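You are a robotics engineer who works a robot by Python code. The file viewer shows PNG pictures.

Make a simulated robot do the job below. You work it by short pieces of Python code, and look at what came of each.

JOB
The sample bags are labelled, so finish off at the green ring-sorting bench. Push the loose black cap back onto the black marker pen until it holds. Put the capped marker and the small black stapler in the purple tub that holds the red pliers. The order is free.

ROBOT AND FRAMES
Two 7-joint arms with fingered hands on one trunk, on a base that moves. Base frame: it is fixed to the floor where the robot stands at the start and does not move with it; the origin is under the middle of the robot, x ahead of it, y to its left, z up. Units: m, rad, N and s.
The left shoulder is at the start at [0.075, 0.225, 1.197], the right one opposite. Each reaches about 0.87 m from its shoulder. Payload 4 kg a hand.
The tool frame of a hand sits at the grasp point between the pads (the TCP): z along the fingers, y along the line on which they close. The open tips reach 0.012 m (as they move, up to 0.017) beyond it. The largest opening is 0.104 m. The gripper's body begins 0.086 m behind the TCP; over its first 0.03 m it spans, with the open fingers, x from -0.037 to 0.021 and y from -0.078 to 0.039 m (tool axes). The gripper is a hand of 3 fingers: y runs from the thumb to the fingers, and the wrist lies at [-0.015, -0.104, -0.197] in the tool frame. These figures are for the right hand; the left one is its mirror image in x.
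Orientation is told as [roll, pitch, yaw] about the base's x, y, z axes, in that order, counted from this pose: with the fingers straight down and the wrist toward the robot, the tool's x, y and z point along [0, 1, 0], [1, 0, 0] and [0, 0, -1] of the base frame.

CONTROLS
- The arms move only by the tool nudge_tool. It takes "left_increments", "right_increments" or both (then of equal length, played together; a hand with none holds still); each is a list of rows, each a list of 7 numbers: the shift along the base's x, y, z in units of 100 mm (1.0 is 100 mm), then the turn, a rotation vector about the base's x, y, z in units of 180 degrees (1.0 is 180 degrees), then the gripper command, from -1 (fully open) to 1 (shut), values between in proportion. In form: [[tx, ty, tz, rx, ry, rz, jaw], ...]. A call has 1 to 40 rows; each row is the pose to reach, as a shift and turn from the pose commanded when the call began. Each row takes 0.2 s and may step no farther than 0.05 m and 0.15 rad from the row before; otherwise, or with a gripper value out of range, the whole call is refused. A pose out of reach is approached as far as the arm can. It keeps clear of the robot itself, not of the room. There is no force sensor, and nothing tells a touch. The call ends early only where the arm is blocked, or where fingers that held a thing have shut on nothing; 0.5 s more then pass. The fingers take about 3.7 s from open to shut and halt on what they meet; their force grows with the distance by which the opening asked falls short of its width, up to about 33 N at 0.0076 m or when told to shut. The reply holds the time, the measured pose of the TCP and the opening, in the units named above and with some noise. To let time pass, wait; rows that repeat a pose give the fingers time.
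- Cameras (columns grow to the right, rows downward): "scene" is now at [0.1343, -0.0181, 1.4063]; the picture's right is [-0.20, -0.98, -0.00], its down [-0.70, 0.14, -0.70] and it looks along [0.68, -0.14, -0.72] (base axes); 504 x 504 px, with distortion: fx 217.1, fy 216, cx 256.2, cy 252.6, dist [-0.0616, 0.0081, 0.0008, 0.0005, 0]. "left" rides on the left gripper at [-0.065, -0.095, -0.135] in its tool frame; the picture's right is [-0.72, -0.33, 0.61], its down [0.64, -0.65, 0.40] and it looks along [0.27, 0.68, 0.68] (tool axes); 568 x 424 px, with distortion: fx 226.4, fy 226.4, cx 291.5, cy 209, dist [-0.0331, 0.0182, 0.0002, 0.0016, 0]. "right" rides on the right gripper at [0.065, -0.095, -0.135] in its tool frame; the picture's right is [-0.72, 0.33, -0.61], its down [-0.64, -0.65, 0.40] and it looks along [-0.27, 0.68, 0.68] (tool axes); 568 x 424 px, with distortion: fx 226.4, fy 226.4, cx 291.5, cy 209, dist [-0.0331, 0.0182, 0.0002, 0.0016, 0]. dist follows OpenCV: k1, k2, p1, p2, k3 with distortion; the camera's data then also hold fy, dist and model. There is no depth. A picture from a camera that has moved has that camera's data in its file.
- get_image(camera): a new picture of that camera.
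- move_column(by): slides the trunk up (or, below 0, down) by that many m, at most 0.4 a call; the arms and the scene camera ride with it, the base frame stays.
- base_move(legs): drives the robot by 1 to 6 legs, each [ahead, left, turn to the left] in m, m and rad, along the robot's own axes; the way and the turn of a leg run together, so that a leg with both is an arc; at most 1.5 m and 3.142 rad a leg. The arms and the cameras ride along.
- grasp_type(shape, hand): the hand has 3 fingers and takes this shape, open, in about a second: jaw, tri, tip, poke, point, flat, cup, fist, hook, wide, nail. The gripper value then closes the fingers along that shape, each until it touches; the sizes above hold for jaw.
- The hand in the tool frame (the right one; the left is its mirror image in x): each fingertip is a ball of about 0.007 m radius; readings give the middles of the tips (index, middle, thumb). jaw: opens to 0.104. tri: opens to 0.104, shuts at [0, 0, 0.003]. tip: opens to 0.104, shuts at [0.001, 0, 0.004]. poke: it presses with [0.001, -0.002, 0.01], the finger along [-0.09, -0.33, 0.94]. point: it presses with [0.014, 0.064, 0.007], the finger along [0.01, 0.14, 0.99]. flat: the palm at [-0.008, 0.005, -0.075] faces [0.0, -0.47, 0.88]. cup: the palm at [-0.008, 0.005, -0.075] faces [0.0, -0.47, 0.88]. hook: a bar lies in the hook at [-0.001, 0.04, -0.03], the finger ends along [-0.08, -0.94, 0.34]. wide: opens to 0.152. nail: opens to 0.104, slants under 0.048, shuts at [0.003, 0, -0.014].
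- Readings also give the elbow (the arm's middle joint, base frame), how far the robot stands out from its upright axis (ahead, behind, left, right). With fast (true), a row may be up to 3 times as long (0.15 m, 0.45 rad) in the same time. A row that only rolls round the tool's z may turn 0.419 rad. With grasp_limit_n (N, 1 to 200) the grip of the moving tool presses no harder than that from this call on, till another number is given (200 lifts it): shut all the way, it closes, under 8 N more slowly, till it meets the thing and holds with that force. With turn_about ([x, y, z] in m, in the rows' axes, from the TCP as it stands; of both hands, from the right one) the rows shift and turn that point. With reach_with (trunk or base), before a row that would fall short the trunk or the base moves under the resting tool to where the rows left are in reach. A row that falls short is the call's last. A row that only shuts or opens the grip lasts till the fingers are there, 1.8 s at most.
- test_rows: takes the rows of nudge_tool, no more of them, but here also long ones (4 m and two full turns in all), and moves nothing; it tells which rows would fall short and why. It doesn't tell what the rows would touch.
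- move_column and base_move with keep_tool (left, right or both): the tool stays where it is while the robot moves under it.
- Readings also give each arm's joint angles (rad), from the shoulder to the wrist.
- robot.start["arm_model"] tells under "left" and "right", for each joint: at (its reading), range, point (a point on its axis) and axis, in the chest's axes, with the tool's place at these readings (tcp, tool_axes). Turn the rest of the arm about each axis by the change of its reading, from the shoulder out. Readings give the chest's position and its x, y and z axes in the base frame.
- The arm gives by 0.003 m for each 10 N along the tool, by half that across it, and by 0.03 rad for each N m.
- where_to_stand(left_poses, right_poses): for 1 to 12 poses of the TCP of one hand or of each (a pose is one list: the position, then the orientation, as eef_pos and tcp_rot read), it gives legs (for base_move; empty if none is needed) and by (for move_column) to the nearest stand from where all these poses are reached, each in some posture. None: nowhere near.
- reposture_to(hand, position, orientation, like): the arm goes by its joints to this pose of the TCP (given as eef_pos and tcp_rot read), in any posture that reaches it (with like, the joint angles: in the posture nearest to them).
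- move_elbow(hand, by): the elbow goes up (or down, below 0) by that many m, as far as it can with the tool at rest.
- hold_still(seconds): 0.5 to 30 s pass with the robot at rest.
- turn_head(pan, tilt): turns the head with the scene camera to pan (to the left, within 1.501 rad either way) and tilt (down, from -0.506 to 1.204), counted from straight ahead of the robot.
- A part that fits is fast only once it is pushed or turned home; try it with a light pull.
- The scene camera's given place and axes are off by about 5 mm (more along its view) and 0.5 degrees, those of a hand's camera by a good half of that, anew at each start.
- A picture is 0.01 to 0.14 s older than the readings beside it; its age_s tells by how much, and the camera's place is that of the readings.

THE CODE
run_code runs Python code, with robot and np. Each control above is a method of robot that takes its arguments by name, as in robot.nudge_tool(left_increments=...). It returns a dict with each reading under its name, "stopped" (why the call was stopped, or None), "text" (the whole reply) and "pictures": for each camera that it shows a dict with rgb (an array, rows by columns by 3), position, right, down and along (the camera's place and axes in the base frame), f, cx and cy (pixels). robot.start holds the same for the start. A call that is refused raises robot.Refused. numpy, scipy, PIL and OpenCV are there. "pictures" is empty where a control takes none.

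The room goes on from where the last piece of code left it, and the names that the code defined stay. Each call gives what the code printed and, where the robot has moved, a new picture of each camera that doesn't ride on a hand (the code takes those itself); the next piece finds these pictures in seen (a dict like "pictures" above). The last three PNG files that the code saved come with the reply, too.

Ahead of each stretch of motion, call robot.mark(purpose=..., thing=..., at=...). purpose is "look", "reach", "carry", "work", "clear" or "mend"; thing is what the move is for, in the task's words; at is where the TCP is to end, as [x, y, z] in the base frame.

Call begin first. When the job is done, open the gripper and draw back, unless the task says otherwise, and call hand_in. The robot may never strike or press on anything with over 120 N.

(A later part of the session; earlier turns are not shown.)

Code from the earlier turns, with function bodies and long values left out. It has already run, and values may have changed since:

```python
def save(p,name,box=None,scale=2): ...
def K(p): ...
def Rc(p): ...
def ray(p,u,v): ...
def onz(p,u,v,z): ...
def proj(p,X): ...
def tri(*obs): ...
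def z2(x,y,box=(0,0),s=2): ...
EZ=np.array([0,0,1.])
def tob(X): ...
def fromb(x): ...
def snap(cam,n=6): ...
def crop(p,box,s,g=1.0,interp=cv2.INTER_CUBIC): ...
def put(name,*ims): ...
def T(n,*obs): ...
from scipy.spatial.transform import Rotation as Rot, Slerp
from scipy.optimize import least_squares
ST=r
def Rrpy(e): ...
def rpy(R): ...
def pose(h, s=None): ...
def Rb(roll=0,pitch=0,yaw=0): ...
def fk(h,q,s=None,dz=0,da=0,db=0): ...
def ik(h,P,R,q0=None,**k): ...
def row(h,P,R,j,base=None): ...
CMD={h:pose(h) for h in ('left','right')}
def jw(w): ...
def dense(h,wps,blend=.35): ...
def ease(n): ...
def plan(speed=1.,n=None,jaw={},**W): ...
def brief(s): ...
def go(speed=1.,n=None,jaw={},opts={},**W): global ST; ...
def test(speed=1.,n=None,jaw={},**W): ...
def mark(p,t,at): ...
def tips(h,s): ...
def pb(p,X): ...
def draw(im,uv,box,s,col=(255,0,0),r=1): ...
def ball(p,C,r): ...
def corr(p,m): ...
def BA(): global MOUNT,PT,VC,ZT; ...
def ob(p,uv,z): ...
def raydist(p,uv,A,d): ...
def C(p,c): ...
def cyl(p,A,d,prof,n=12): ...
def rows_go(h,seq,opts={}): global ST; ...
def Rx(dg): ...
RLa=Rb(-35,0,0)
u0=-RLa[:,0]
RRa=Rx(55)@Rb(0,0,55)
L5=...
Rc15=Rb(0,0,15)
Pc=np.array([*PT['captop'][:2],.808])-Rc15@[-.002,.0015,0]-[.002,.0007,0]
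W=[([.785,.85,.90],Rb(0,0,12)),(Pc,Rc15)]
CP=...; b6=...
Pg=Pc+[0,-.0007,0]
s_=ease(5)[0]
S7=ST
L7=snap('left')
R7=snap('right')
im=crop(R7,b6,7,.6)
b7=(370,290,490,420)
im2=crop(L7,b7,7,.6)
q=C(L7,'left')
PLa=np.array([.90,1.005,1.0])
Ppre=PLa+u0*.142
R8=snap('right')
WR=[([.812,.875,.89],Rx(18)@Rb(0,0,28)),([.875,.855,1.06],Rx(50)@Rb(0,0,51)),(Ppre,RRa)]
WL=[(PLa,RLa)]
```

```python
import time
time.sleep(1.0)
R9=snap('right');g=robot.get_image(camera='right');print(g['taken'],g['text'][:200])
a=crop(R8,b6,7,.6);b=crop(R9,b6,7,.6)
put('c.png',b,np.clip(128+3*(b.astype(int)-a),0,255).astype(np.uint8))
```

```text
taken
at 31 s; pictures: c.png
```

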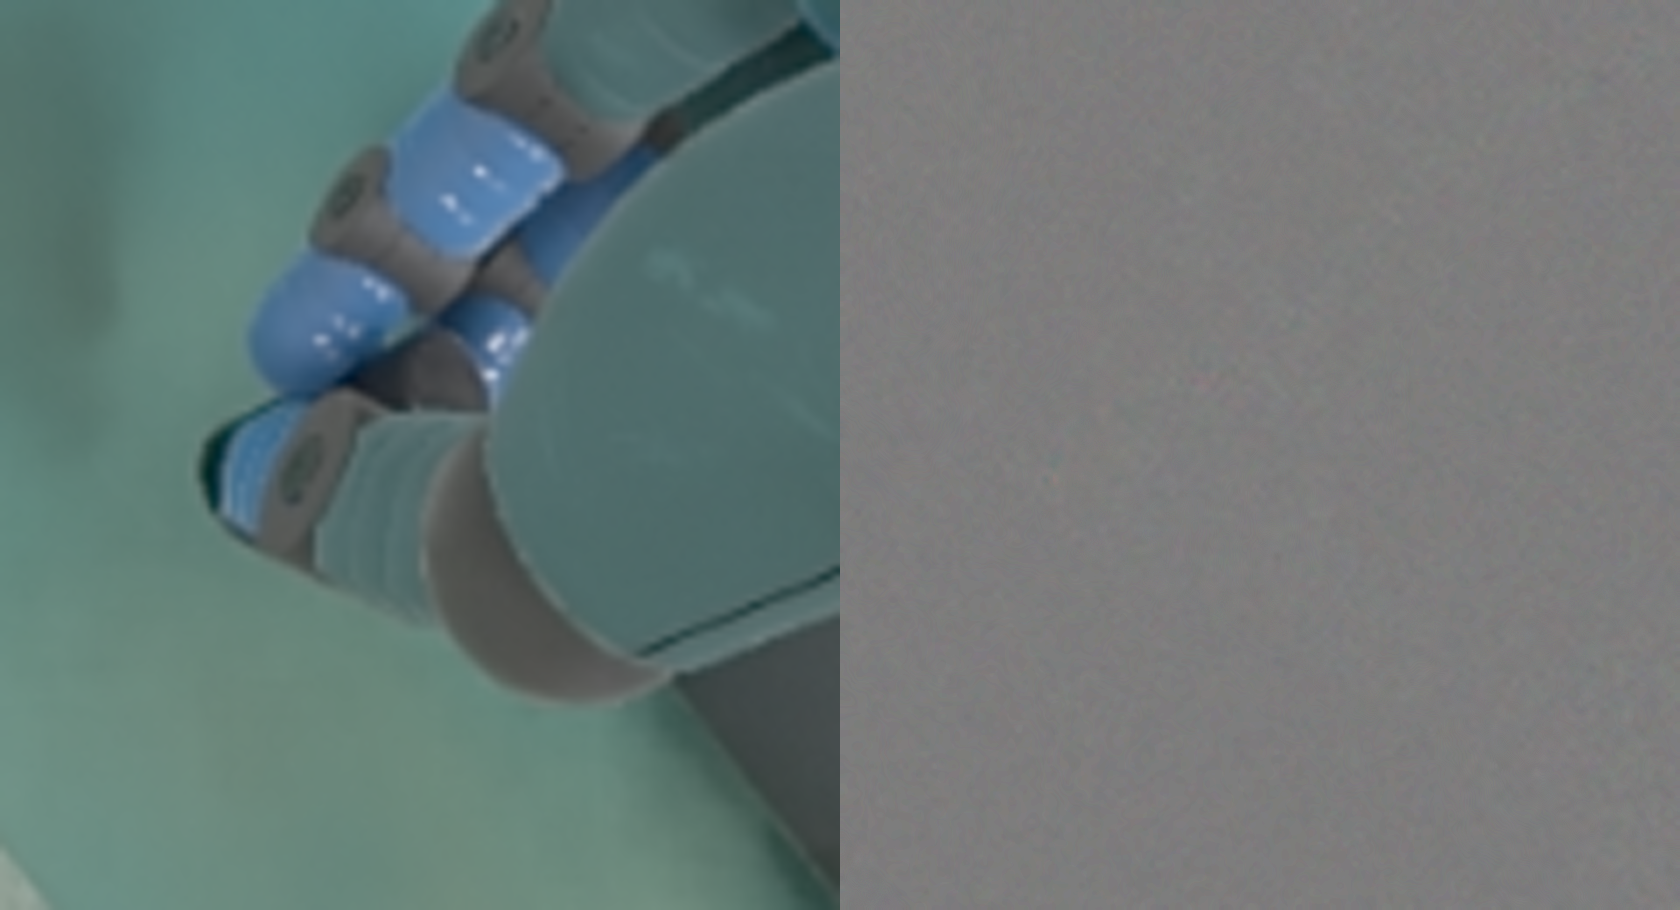

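```python
go(right=WR,left=WL,speed=.75)
S10=ST;L10=snap('left');R10=snap('right');P10=snap('scene')
save(L10,'l.png');save(R10,'r.png')
bl10=(310,80,480,250);br10=(190,210,330,330)
put('a.png',crop(L10,bl10,6,.6),crop(R10,br10,7,.6))
```

```text
t 34.7 stopped None
left [0.9008 1.0066 0.9997] [-35.    0.4  -0.2] w 0.0126 err [ 0.8347  1.5903 -0.3   ] q [0.241, 0.695, -0.154, 1.887, 0.979, -1.1, 0.613] tips [[-0.0044, 0.011, 0.0026], [0.0102, 0.0112, 0.002], [-0.0008, -0.0104, 0.0009]]
right [0.9017 0.8886 1.0822] [ 39.3 -42.1  39.4] w 0.0067 err [ 1.6674 -0.1298  0.7521] q [1.253, 0.84, -1.611, 1.641, 1.087, 0.415, 0.789] tips [[0.0071, 0.0065, 0.0026], [-0.0125, 0.0115, 0.0037], [0.0001, -0.0118, 0.0029]]
at 35 s; pictures: scene, l.png, r.png, a.png
```

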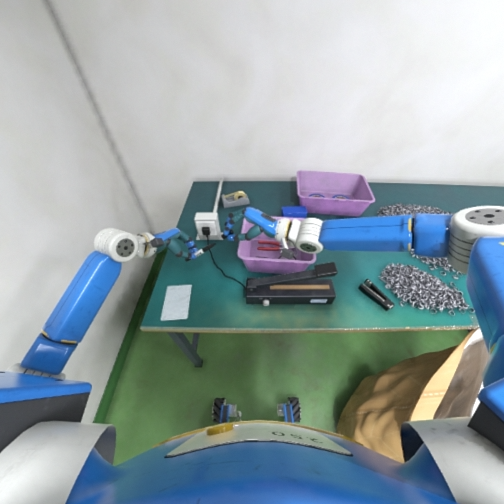

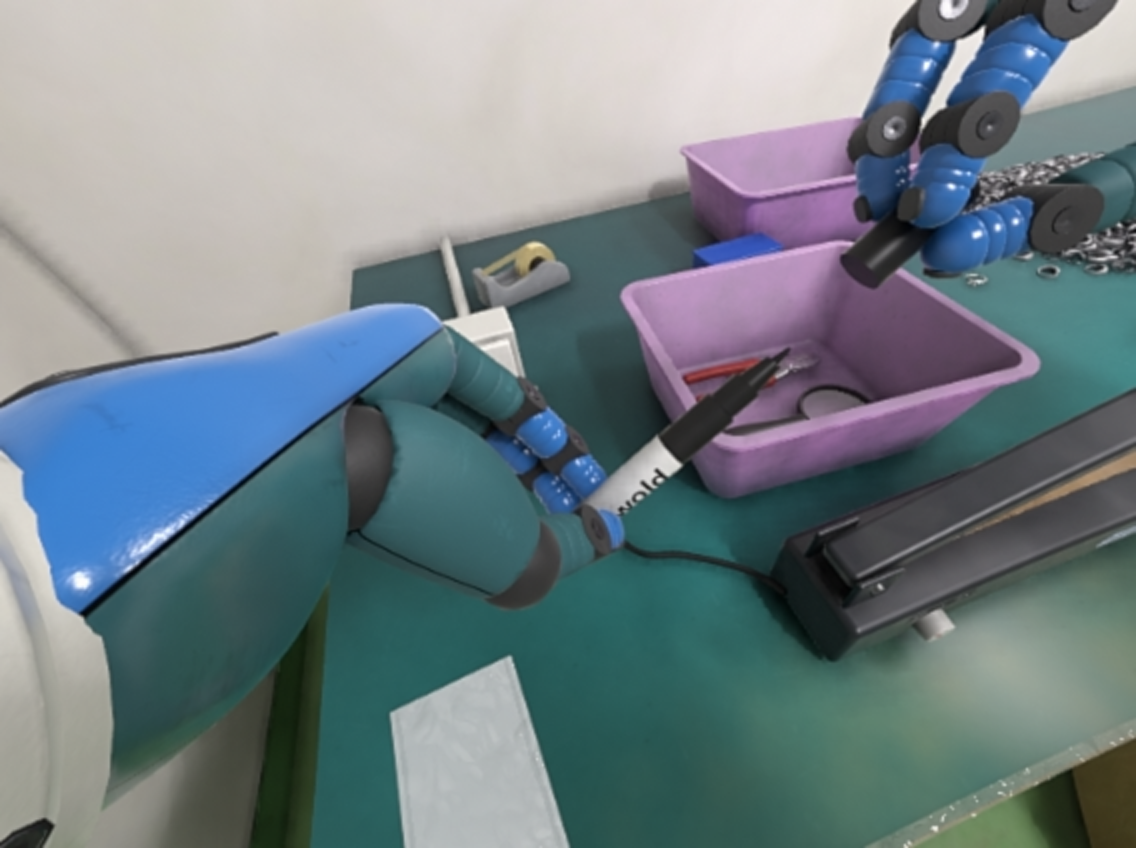

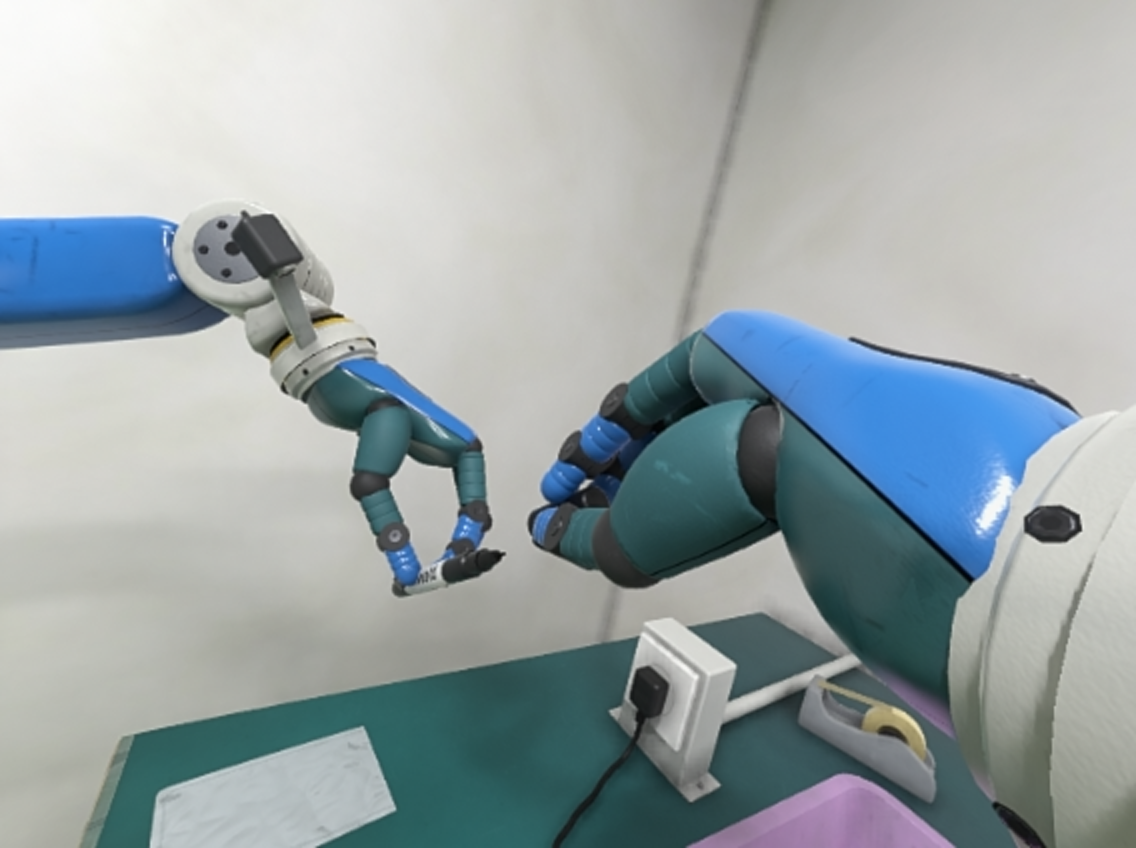

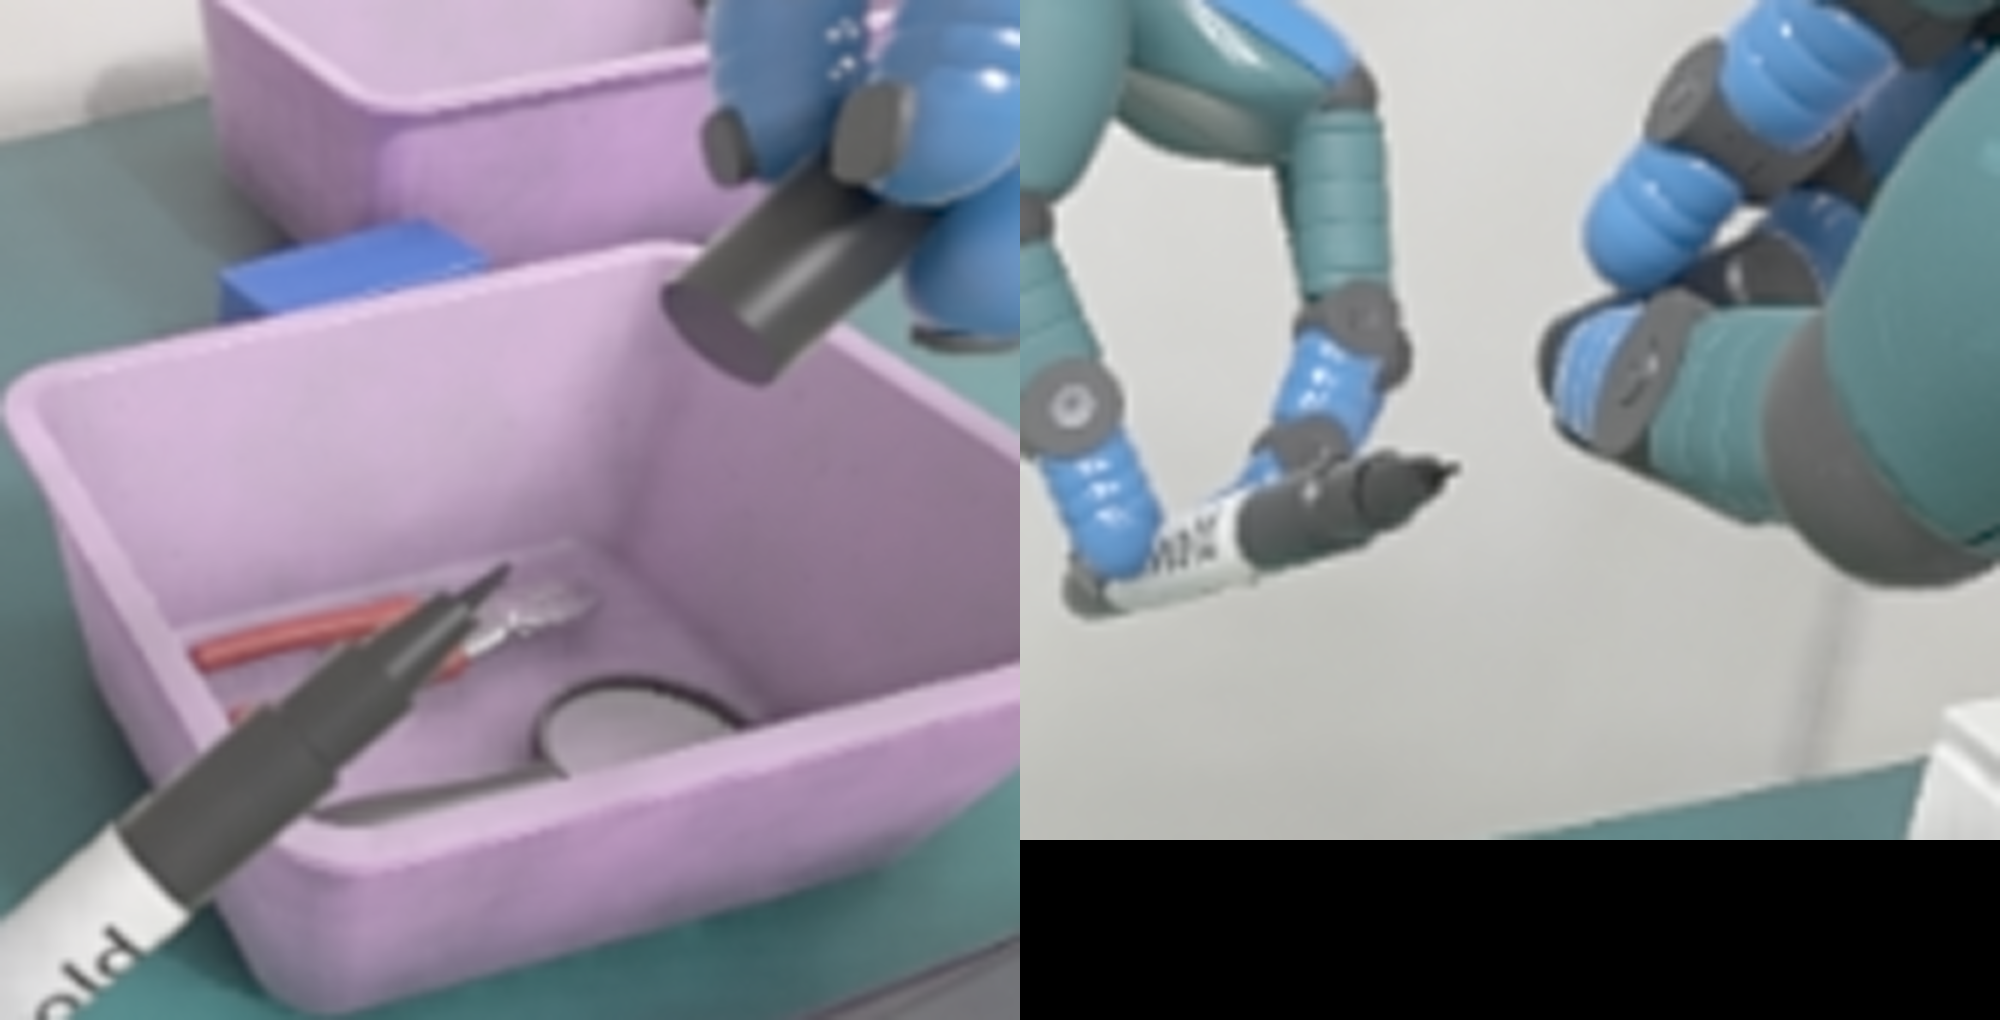

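```python
bA=(412,98,472,152);bB=(256,228,316,282);bC=(190,262,260,306);bD=(290,165,405,265)
put('a.png',crop(L10,bA,16,.5),crop(R10,bB,16,.5))
put('b.png',crop(R10,bC,13,.6),crop(L10,bD,9,.6))
```

```text
at 35 s; pictures: a.png, b.png
```

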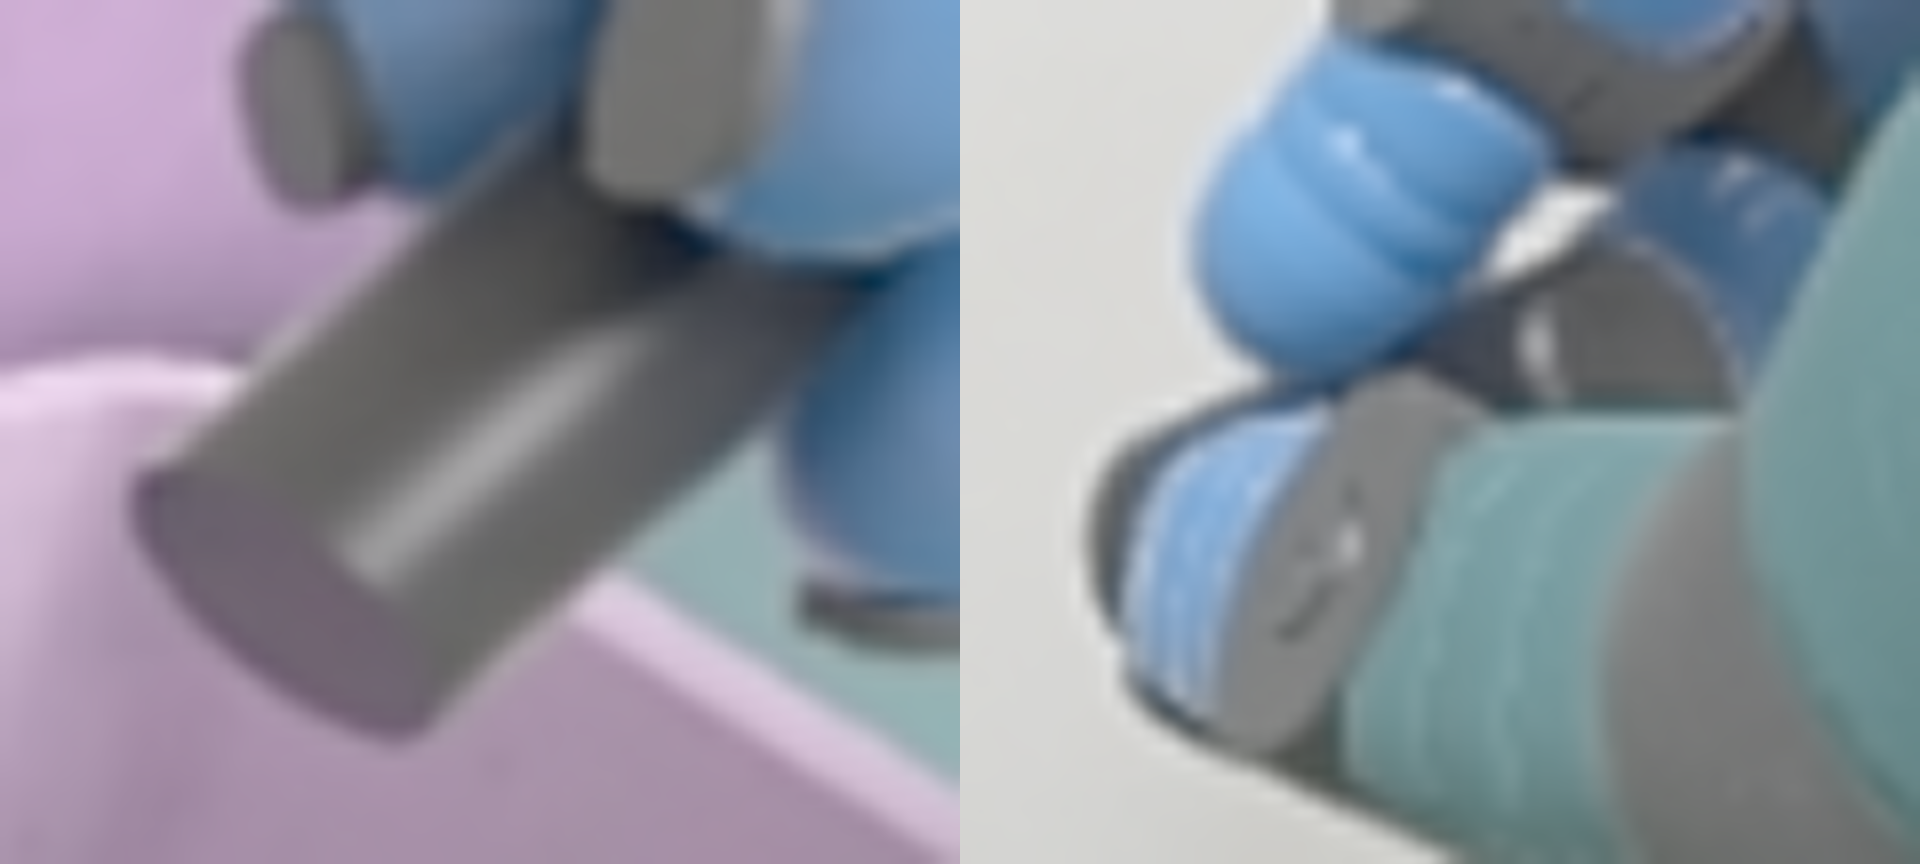

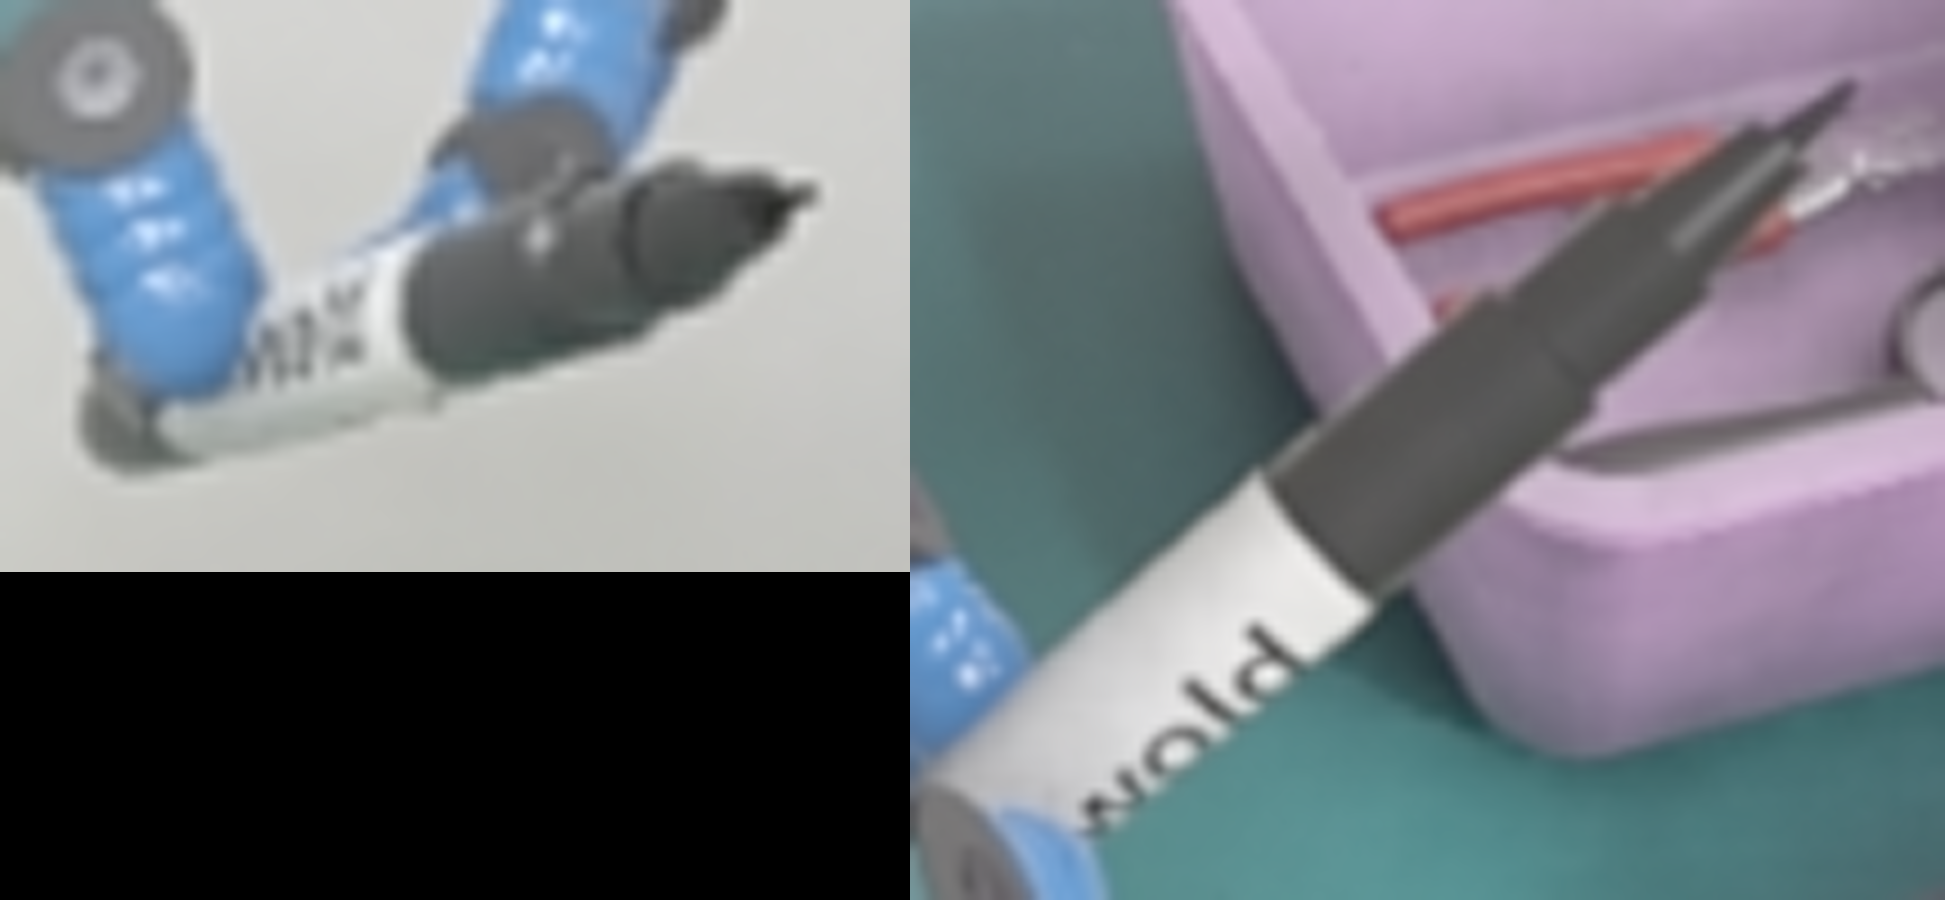

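```python
from scipy.ndimage import map_coordinates
from scipy.spatial import ConvexHull
def circ(A,d,t,r,n=72):
    e1=np.cross(d,[1,0.1,0]);e1/=np.linalg.norm(e1);e2=np.cross(d,e1);a=np.linspace(0,2*np.pi,n,endpoint=False)
    return A+d*t/1000+r/1000*(np.outer(np.cos(a),e1)+np.outer(np.sin(a),e2))
def hulls(p,A,d,segs):
    return [ConvexHull(pb(p,np.vstack([circ(A,d,t,r) for t,r in s]))) for s in segs]
def sdist(hs,uv):
    uv=np.atleast_2d(uv);return np.min([(uv@h.equations[:,:2].T+h.equations[:,2]).max(1) for h in hs],0)
def mkseg(r=6.8): return [[(-128.5,r-.8),(-127.7,r),(-30.3,r)],[(-30,r*.82),(-18.5,r*.82)],[(-18.5,r*.66),(-7,r*.37)],[(-7,1.6),(0,.4)]]
def cpseg(r=7.1,L=36.5): return [[(0,r),(L-1.5,r),(L,r-1.2)]]
def outline(im,p,A,d,segs,box,s,col=(255,0,0)):
    hs=hulls(p,A,d,segs)
    for h in hs:
        V=h.points[h.vertices];V=np.vstack([V,V[:1]]);L=np.r_[0,np.cumsum(np.linalg.norm(np.diff(V,axis=0),axis=1))];t=np.arange(0,L[-1],1.2)
        U=np.c_[np.interp(t,L,V[:,0]),np.interp(t,L,V[:,1])];draw(im,U[sdist(hs,U)>-.05],box,s,col) if (sdist(hs,U)>-.05).any() else None
def refine(p,uv,hs,w=1.6):
    g=np.asarray(p['rgb'],float);out=[]
    for x in uv:
        n=np.array([sdist(hs,x+[.3,0])[0]-sdist(hs,x-[.3,0])[0],sdist(hs,x+[0,.3])[0]-sdist(hs,x-[0,.3])[0]]);n/=np.linalg.norm(n)
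        t=np.arange(-w,w+.01,.05);U=x+np.outer(t,n)
        I=np.array([map_coordinates(g[...,c],[U[:,1],U[:,0]],order=3) for c in range(3)]);G=np.linalg.norm(np.gradient(I,axis=1),axis=0)**4
        out.append(x+n*(G@t)/G.sum())
    return np.array(out)
def fit(obs,A0,d0,segf,r0,pts=[],rs=.15):
    e1=np.cross(d0,[1,0,0]);e1/=np.linalg.norm(e1);e2=np.cross(d0,e1)
    def un(x):
        d=d0+(x[3]*e1+x[4]*e2)/57.3;return A0+x[:3]/1000,d/np.linalg.norm(d),r0+x[5]
    def f(x):
        A,d,r=un(x);return np.r_[np.concatenate([sdist(hulls(p,A,d,segf(r)),uv) for p,uv in obs]+[pb(p,A+d*t/1000)[0]-uv for p,t,uv in pts])/.25,x[5]/rs,x[:5]/30]
    s=least_squares(f,np.zeros(6),diff_step=None,x_scale=1.,loss='soft_l1',jac='3-point');print('rms',np.sqrt(np.mean(s.fun**2))*.25,'sd',np.sqrt(np.diag(np.linalg.inv(s.jac.T@s.jac))));return un(s.x)
def Z(l,box,s,dx=0): return np.array([z2(x-dx,y,box,s) for x,y in l])
qL=C(L10,'left');qR=C(R10,'right')
capL=Z([(400,236),(340,295),(280,355),(210,422),(132,505),(165,575),(220,640),(290,700),(370,742),(470,697),(530,645),(650,535),(720,472)],bA,16)
capR=Z([(1110,615),(1087,550),(1095,485),(1130,440),(1190,410),(1250,385),(1520,272),(1560,252),(1660,250),(1705,305),(1735,370)],bB,16,960)
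mkL=Z([(1060,650),(1140,580),(1220,505),(1360,392),(1420,338),(1540,270),(1580,230),(1740,135),(1750,240),(1670,328),(1625,370),(1560,440),(1470,522),(1340,637),(1240,722),(1140,808)],bD,9,910)
mkR=Z([(80,415),(92,455),(135,475),(190,465),(480,385),(550,365),(620,342),(680,314),(750,257),(740,175),(680,161),(390,241)],bC,13)
Pl,Rl=pose('left');Pr,Rr=pose('right')
mp=[(qL,0,z2(1857-910,80,bD,9)),(qR,0,z2(816,190,bC,13))]
A,dm,rm=fit([(qL,mkL),(qR,mkR)],Pl+u0*.092,u0,mkseg,6.8,mp)
M,dc,rc=fit([(qL,capL),(qR,capR)],Pr-u0*.027,u0,cpseg,7.1)
mkL=refine(qL,mkL,hulls(qL,A,dm,mkseg(rm)));mkR=refine(qR,mkR,hulls(qR,A,dm,mkseg(rm)))
capL=refine(qL,capL,hulls(qL,M,dc,cpseg(rc)));capR=refine(qR,capR,hulls(qR,M,dc,cpseg(rc)))
A,dm,rm=fit([(qL,mkL),(qR,mkR)],A,dm,mkseg,6.8,mp);M,dc,rc=fit([(qL,capL),(qR,capR)],M,dc,cpseg,7.1)
def report():
    print('nib',A,dm,rm,'in tool',Rl.T@(A-Pl),Rl.T@dm);print('mouth',M,dc,rc,'in tool',Rr.T@(M-Pr),Rr.T@dc)
    g=(M-A)@dm;print('gap',g,'lateral',(M-A-g*dm)*1000,'angle',np.degrees(np.arccos(dm@dc)))
report()
ims=[]
for p,b,s in((qL,bA,16),(qR,bB,16),(qR,bC,13),(qL,bD,9)):
    im=crop(p,b,s,.55);outline(im,p,A,dm,mkseg(rm),b,s);outline(im,p,M,dc,cpseg(rc),b,s,(255,255,0));ims.append(im)
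draw(ims[0],pb(qL,circ(M,dc,0,rc)),bA,16,(0,255,0))
put('a.png',*ims[:2]);put('b.png',*ims[2:])
```

```text
rms 0.44851857324624606 sd [0.1859 0.2046 0.1929 0.1546 0.1757 0.0683]
rms 0.8489237486525469 sd [0.1975 0.2133 0.1932 0.4918 0.845  0.105 ]
rms 0.3563756540557413 sd [0.1587 0.2262 0.1934 0.148  0.187  0.0661]
rms 0.8212279183318807 sd [0.1775 0.1892 0.1955 0.4682 0.7282 0.0802]
nib [0.9051 0.9268 1.0464] [ 0.0428 -0.8343  0.5496] 6.676391679701142 in tool [-0.0922  0.0043  0.0075] [-0.9987  0.0423  0.0281]
mouth [0.9072 0.9069 1.069 ] [-0.052  -0.8578  0.5114] 7.035343842083197 in tool [-0.0047  0.003   0.0226] [ 0.0015 -0.0917 -0.9958]
gap 0.029102784253471948 lateral [0.8292 4.3982 6.6113] angle 6.014476544503767
at 35 s; pictures: a.png, b.png
```

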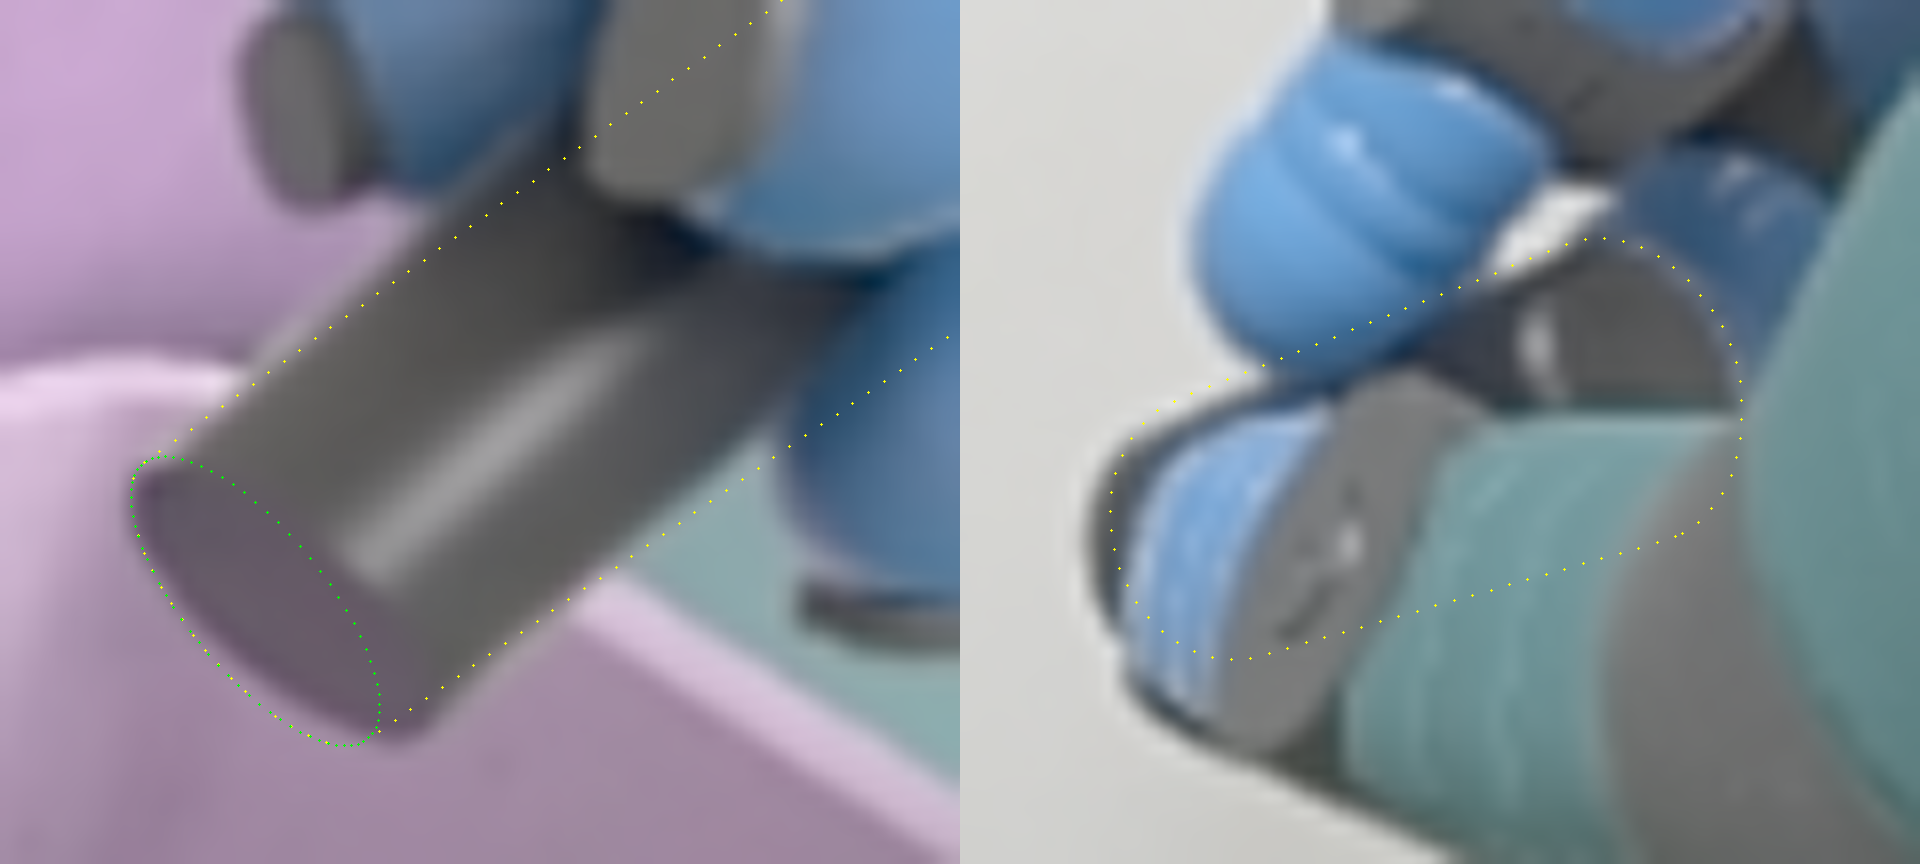

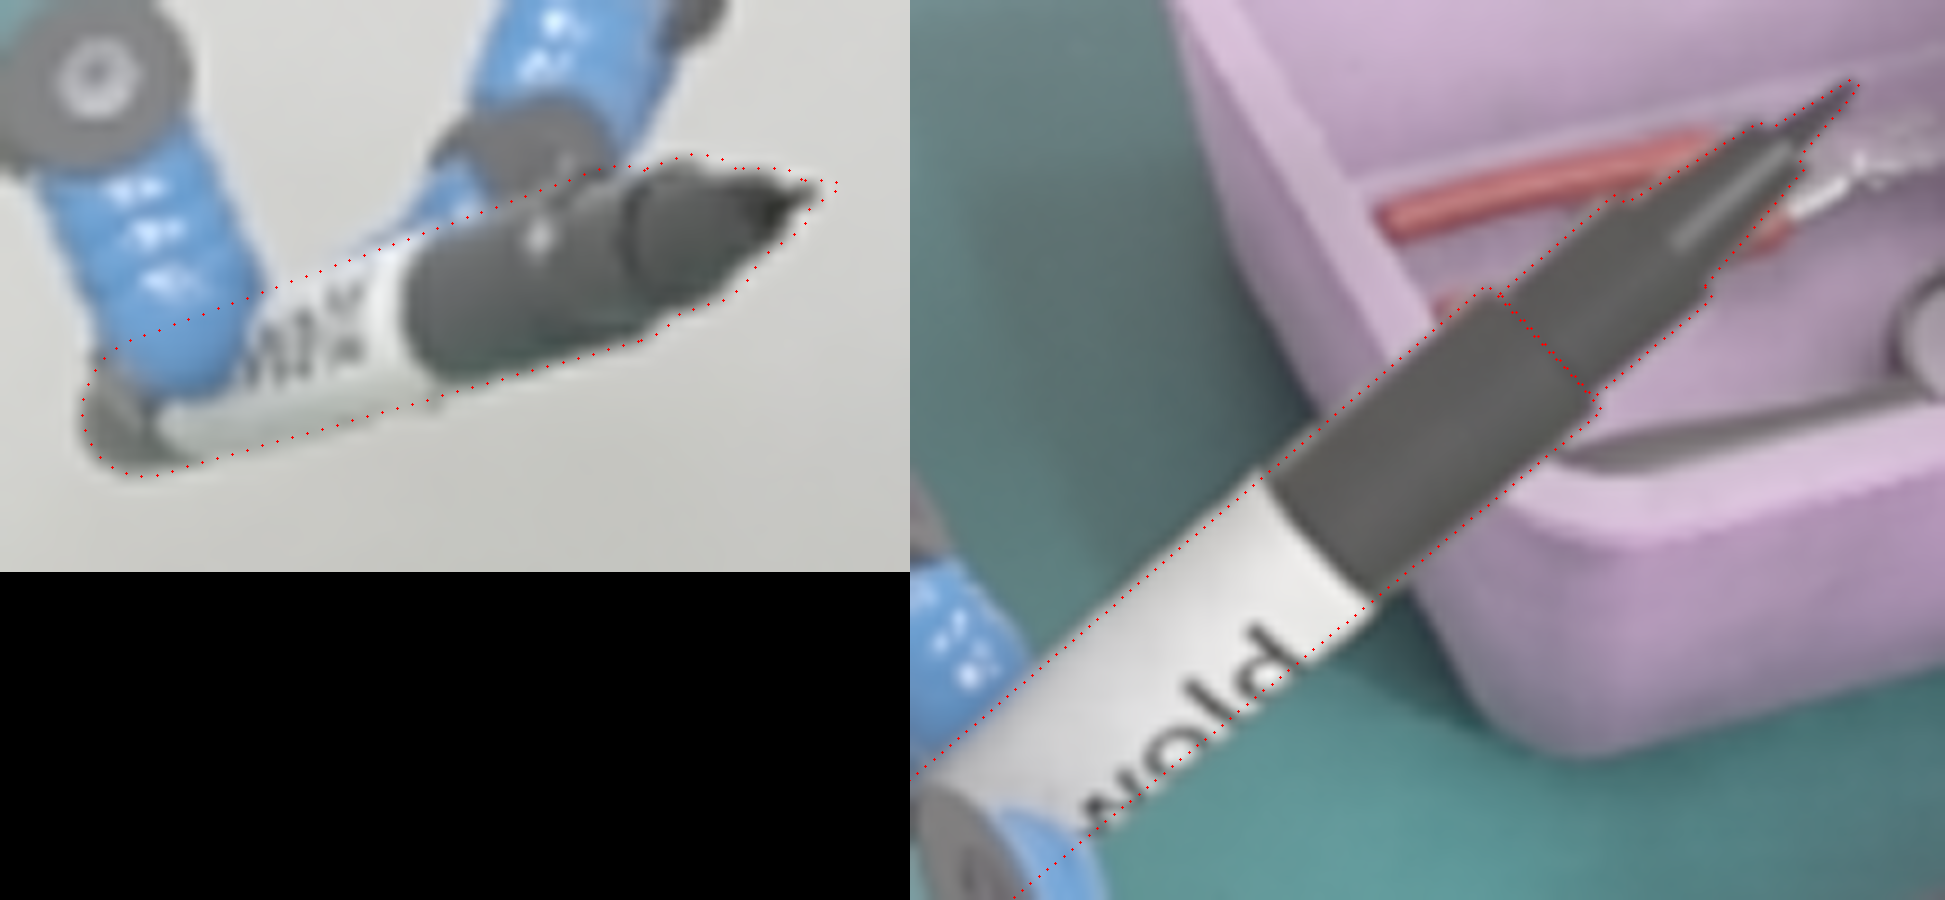

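```python
def tilt(d0,a,b):
    e1=np.cross(d0,[1,0,0]);e1/=np.linalg.norm(e1);e2=np.cross(d0,e1);d=d0+(a*e1+b*e2)/57.3;return d/np.linalg.norm(d)
def cpseg(r=7.1,L=36.5,tp=0): return [[(0,r),(L-1.5,r-tp),(L,r-tp-1.2)]]
def joint(qL,qR,mkL,mkR,capL,capR,rim,tipL,tipR,A0,dm0,M0,dc0,prior=None):
    def un(x): return A0+x[:3]/1000,tilt(dm0,*x[3:5]),6.75+x[5],M0+x[6:9]/1000,tilt(dc0,*x[9:11]),(7.2+x[11],36.5+x[12],x[13]),corr(qR,np.r_[x[14:17]/1000,x[17:20]/57.3])
    def f(x):
        A,dm,rm,M,dc,cp,q=un(x);r=[]
        for p,uv in((qL,mkL),(q,mkR)): r+=list(sdist(hulls(p,A,dm,mkseg(rm)),uv))
        for p,uv in((qL,capL),(q,capR)): r+=list(sdist(hulls(p,M,dc,cpseg(*cp)),uv))
        if rim is not None: r+=list(sdist(hulls(qL,M,dc,[[(0,cp[0])]]),rim))
        if tipL is not None: r+=list((pb(qL,A)[0]-tipL)*.6)
        if tipR is not None: r+=list((pb(q,A)[0]-tipR)*.5)
        ex=[] if prior is None else np.r_[x[3:5]/prior,x[9:11]/prior]
        return np.r_[np.array(r)/.25,x[5]/.2,x[11]/.3,x[12]/1,x[13]/.2,x[14:17]/1.2,x[17:20]/.2,x[:5]/30,x[6:11]/30,ex]
    def J(x):
        f0=f(x);return np.array([(f(x+.02*e)-f0)/.02 for e in np.eye(20)]).T
    s=least_squares(f,np.zeros(20),jac=J,max_nfev=15);print('rms',np.sqrt(np.mean(s.fun**2))*.25,'sd',np.sqrt(np.diag(np.linalg.inv(s.jac.T@s.jac)))[:14],'cam',s.x[14:]);return un(s.x)
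capL=Z([(400,236),(340,295),(280,355),(210,422),(132,505),(165,575),(220,640),(290,700),(370,742),(470,697),(530,645),(650,535),(720,472)],bA,16)
capL=refine(qL,capL,hulls(qL,M,dc,cpseg(7.1)))
rim=Z([(240,485),(335,548),(385,605),(430,680)],bA,16)
A,dm,rm,M,dc,rc,qR2=joint(qL,qR,mkL,mkR,capL,capR,rim,mp[0][2],mp[1][2],A,dm,M,dc)
report()
ims=[]
for p,b,s in((qL,bA,16),(qR2,bB,16),(qR2,bC,13),(qL,bD,9)):
    im=crop(p,b,s,.55);outline(im,p,A,dm,mkseg(rm),b,s);outline(im,p,M,dc,cpseg(*rc),b,s,(255,255,0));ims.append(im)
draw(ims[0],pb(qL,circ(M,dc,0,rc[0])),bA,16,(0,255,0))
put('a.png',*ims[:2]);put('b.png',*ims[2:])
```

```text
rms 0.23768535098957835 sd [0.6584 0.7022 0.681  0.1934 0.1665 0.0583 0.6836 0.8328 0.545  0.4025
 0.5058 0.0814 0.3824 0.1713] cam [ 1.0277 -2.3409 -1.0173  0.0427 -0.1801  0.0372]
nib [0.9039 0.9276 1.0479] [ 0.0422 -0.835   0.5487] 6.629937679815617 in tool [-0.0923  0.0031  0.0058] [-0.9987  0.0417  0.0292]
mouth [0.9059 0.907  1.0696] [ 0.0519 -0.8233  0.5652] (np.float64(7.217847607157223), np.float64(35.186692297015526), np.float64(0.130412927377128)) in tool [-0.0033  0.0027  0.0224] [-0.047   0.0201 -0.9987]
gap 0.029149555882668956 lateral [0.7279 3.7693 5.6798] angle 1.2802060061076173
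at 35 s; pictures: a.png, b.png
```

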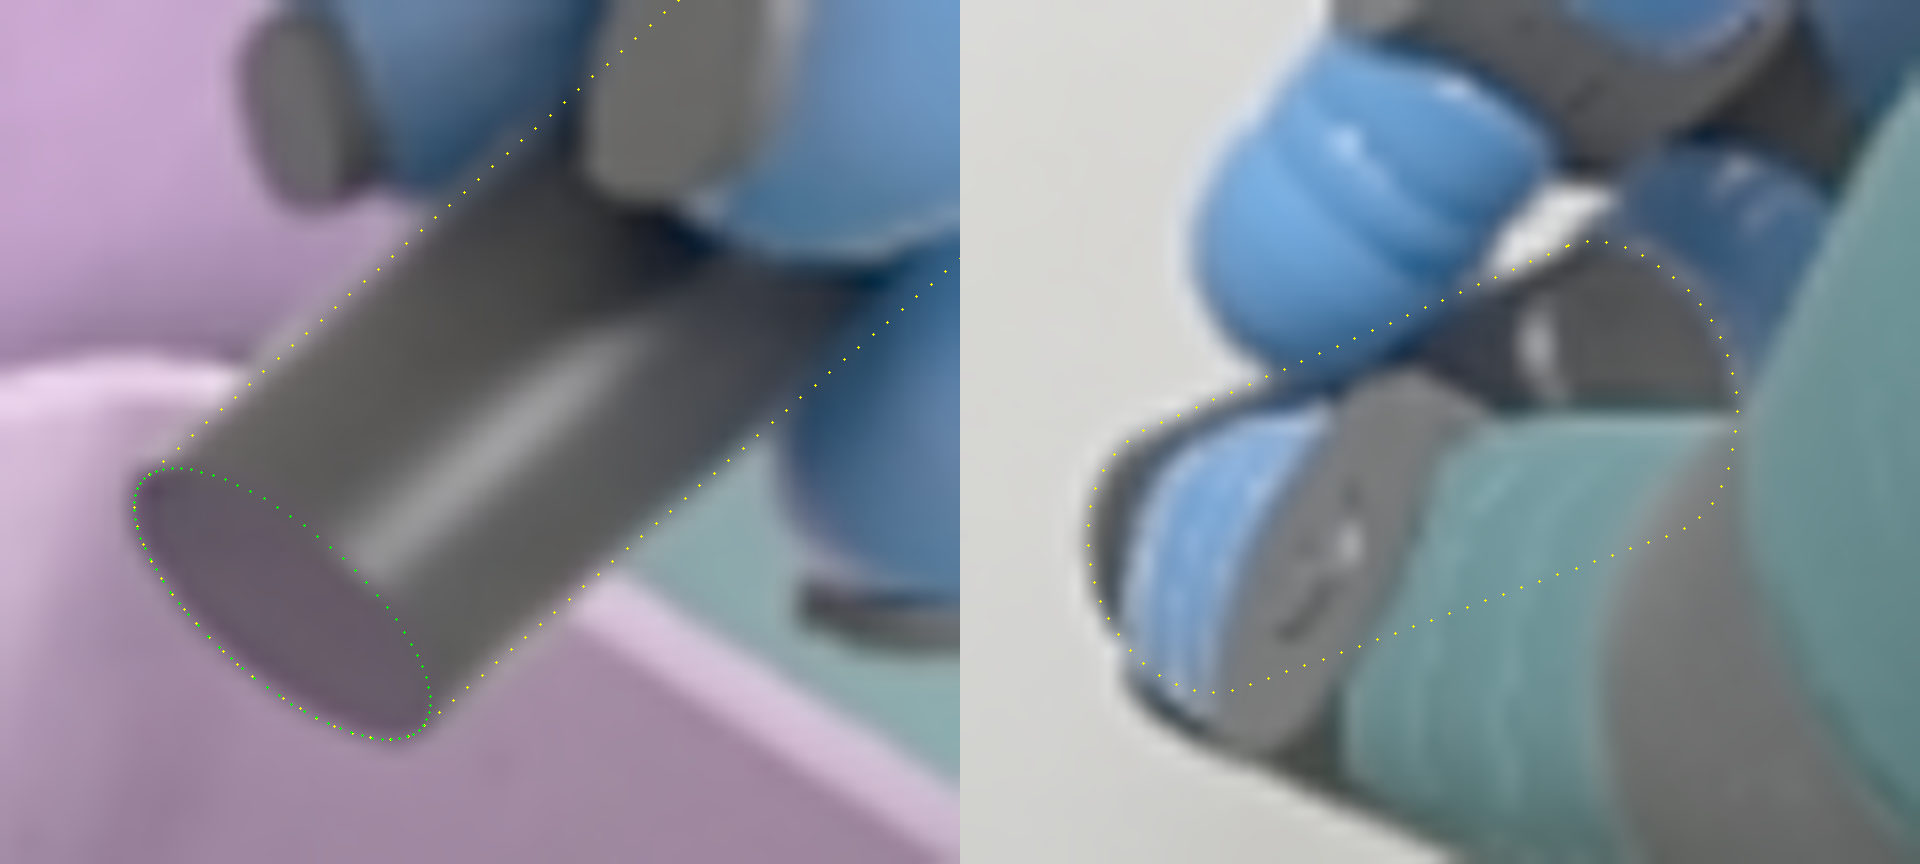

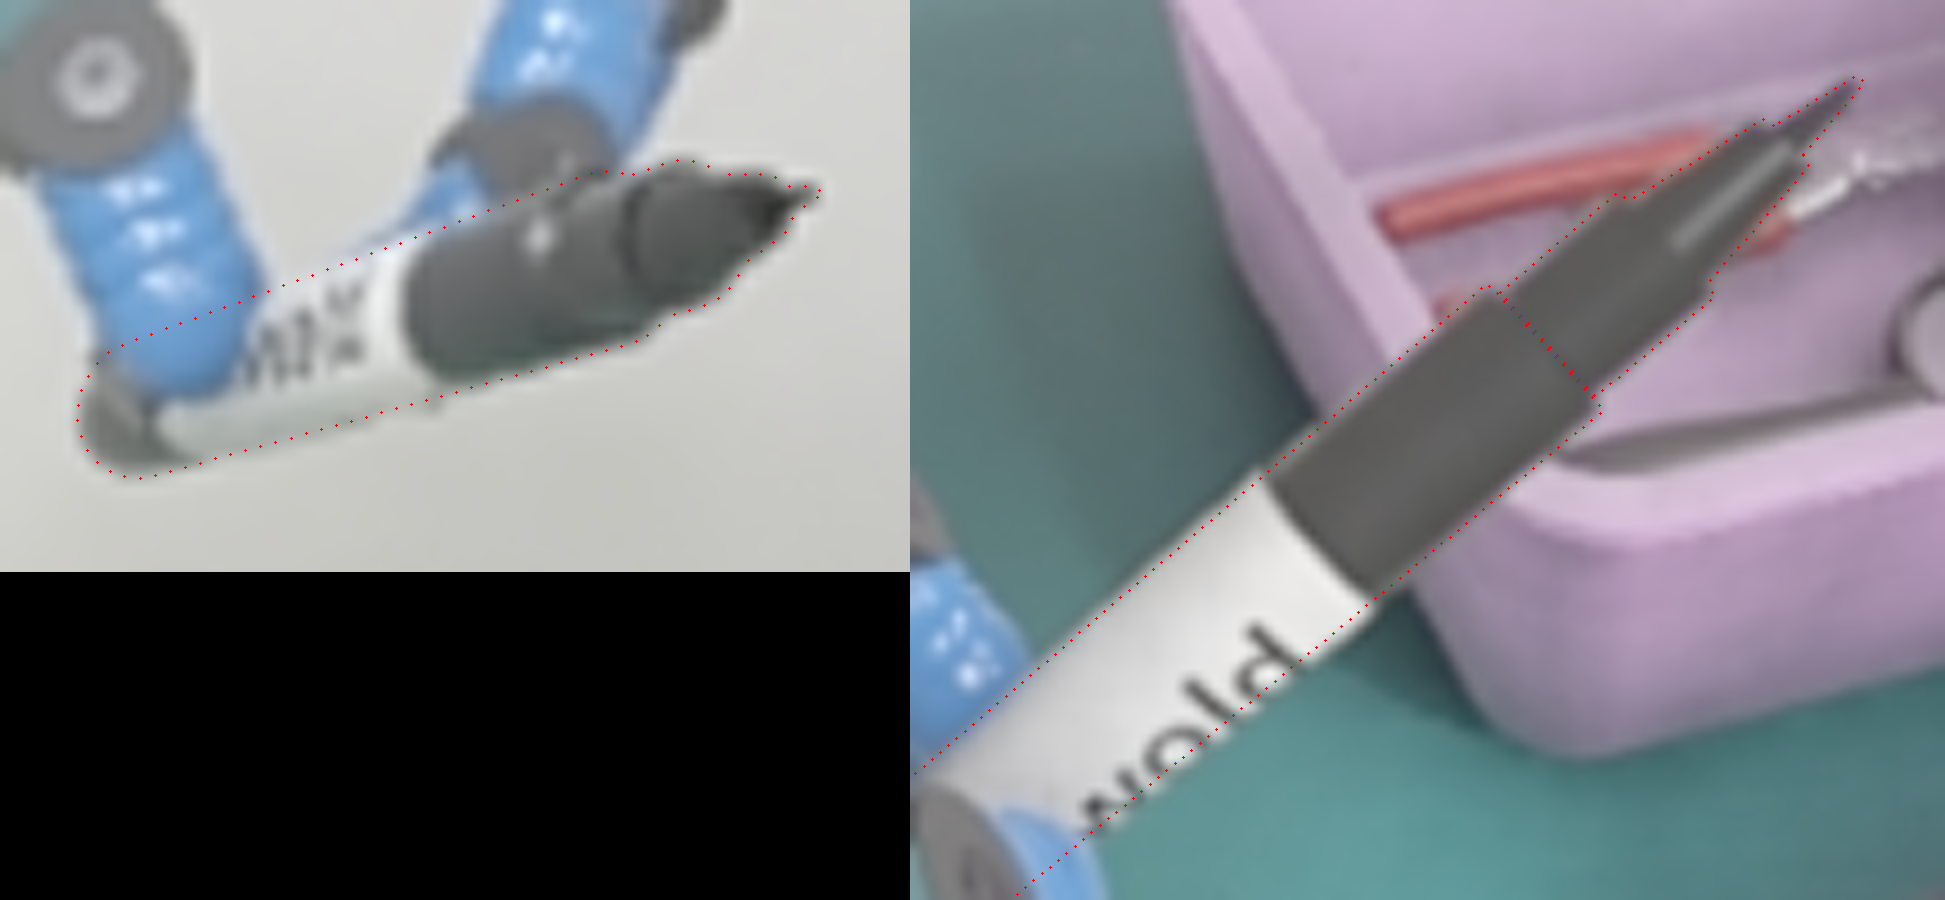

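```python
def aligned(g):
    ax=np.cross(dc,dm);Q=Rot.from_rotvec(ax/np.linalg.norm(ax)*np.arcsin(np.linalg.norm(ax))).as_matrix()
    P,R=CMD['right'];return (A+dm*g)+Q@(P-M),Q@R
Pn,Rn=aligned(.003)
mark('work','push the cap onto the marker',aligned(-.031)[0])
go(right=[(Pn,Rn)],n=5)
S11=ST;L11=snap('left');R11=snap('right')
qL=C(L11,'left');qR=C(R11,'right')
bE=(345,125,450,225);bF=(205,228,315,300)
ims=[]
for p,b,s in((qL,bE,9),(qR,bF,9)):
    ims.append(crop(p,b,s,.55))
put('a.png',*ims)
```

```text
t 36.1 stopped None
left [0.9009 1.0066 0.9997] [-35.    0.4  -0.2] w 0.0126 err [ 0.9247  1.6339 -0.3   ] q [0.241, 0.695, -0.154, 1.887, 0.981, -1.1, 0.613] tips [[-0.0044, 0.011, 0.0026], [0.0102, 0.0112, 0.002], [-0.0008, -0.0104, 0.0009]]
right [0.8994 0.9077 1.0622] [ 39.9 -42.9  38.4] w 0.0069 err [1.4493 1.1158 1.179 ] q [1.187, 0.771, -1.571, 1.593, 1.101, 0.408, 0.719] tips [[0.0061, 0.0054, 0.0021], [-0.0106, 0.0124, 0.0032], [0.0001, -0.0118, 0.0029]]
at 36 s; pictures: scene, a.png
```

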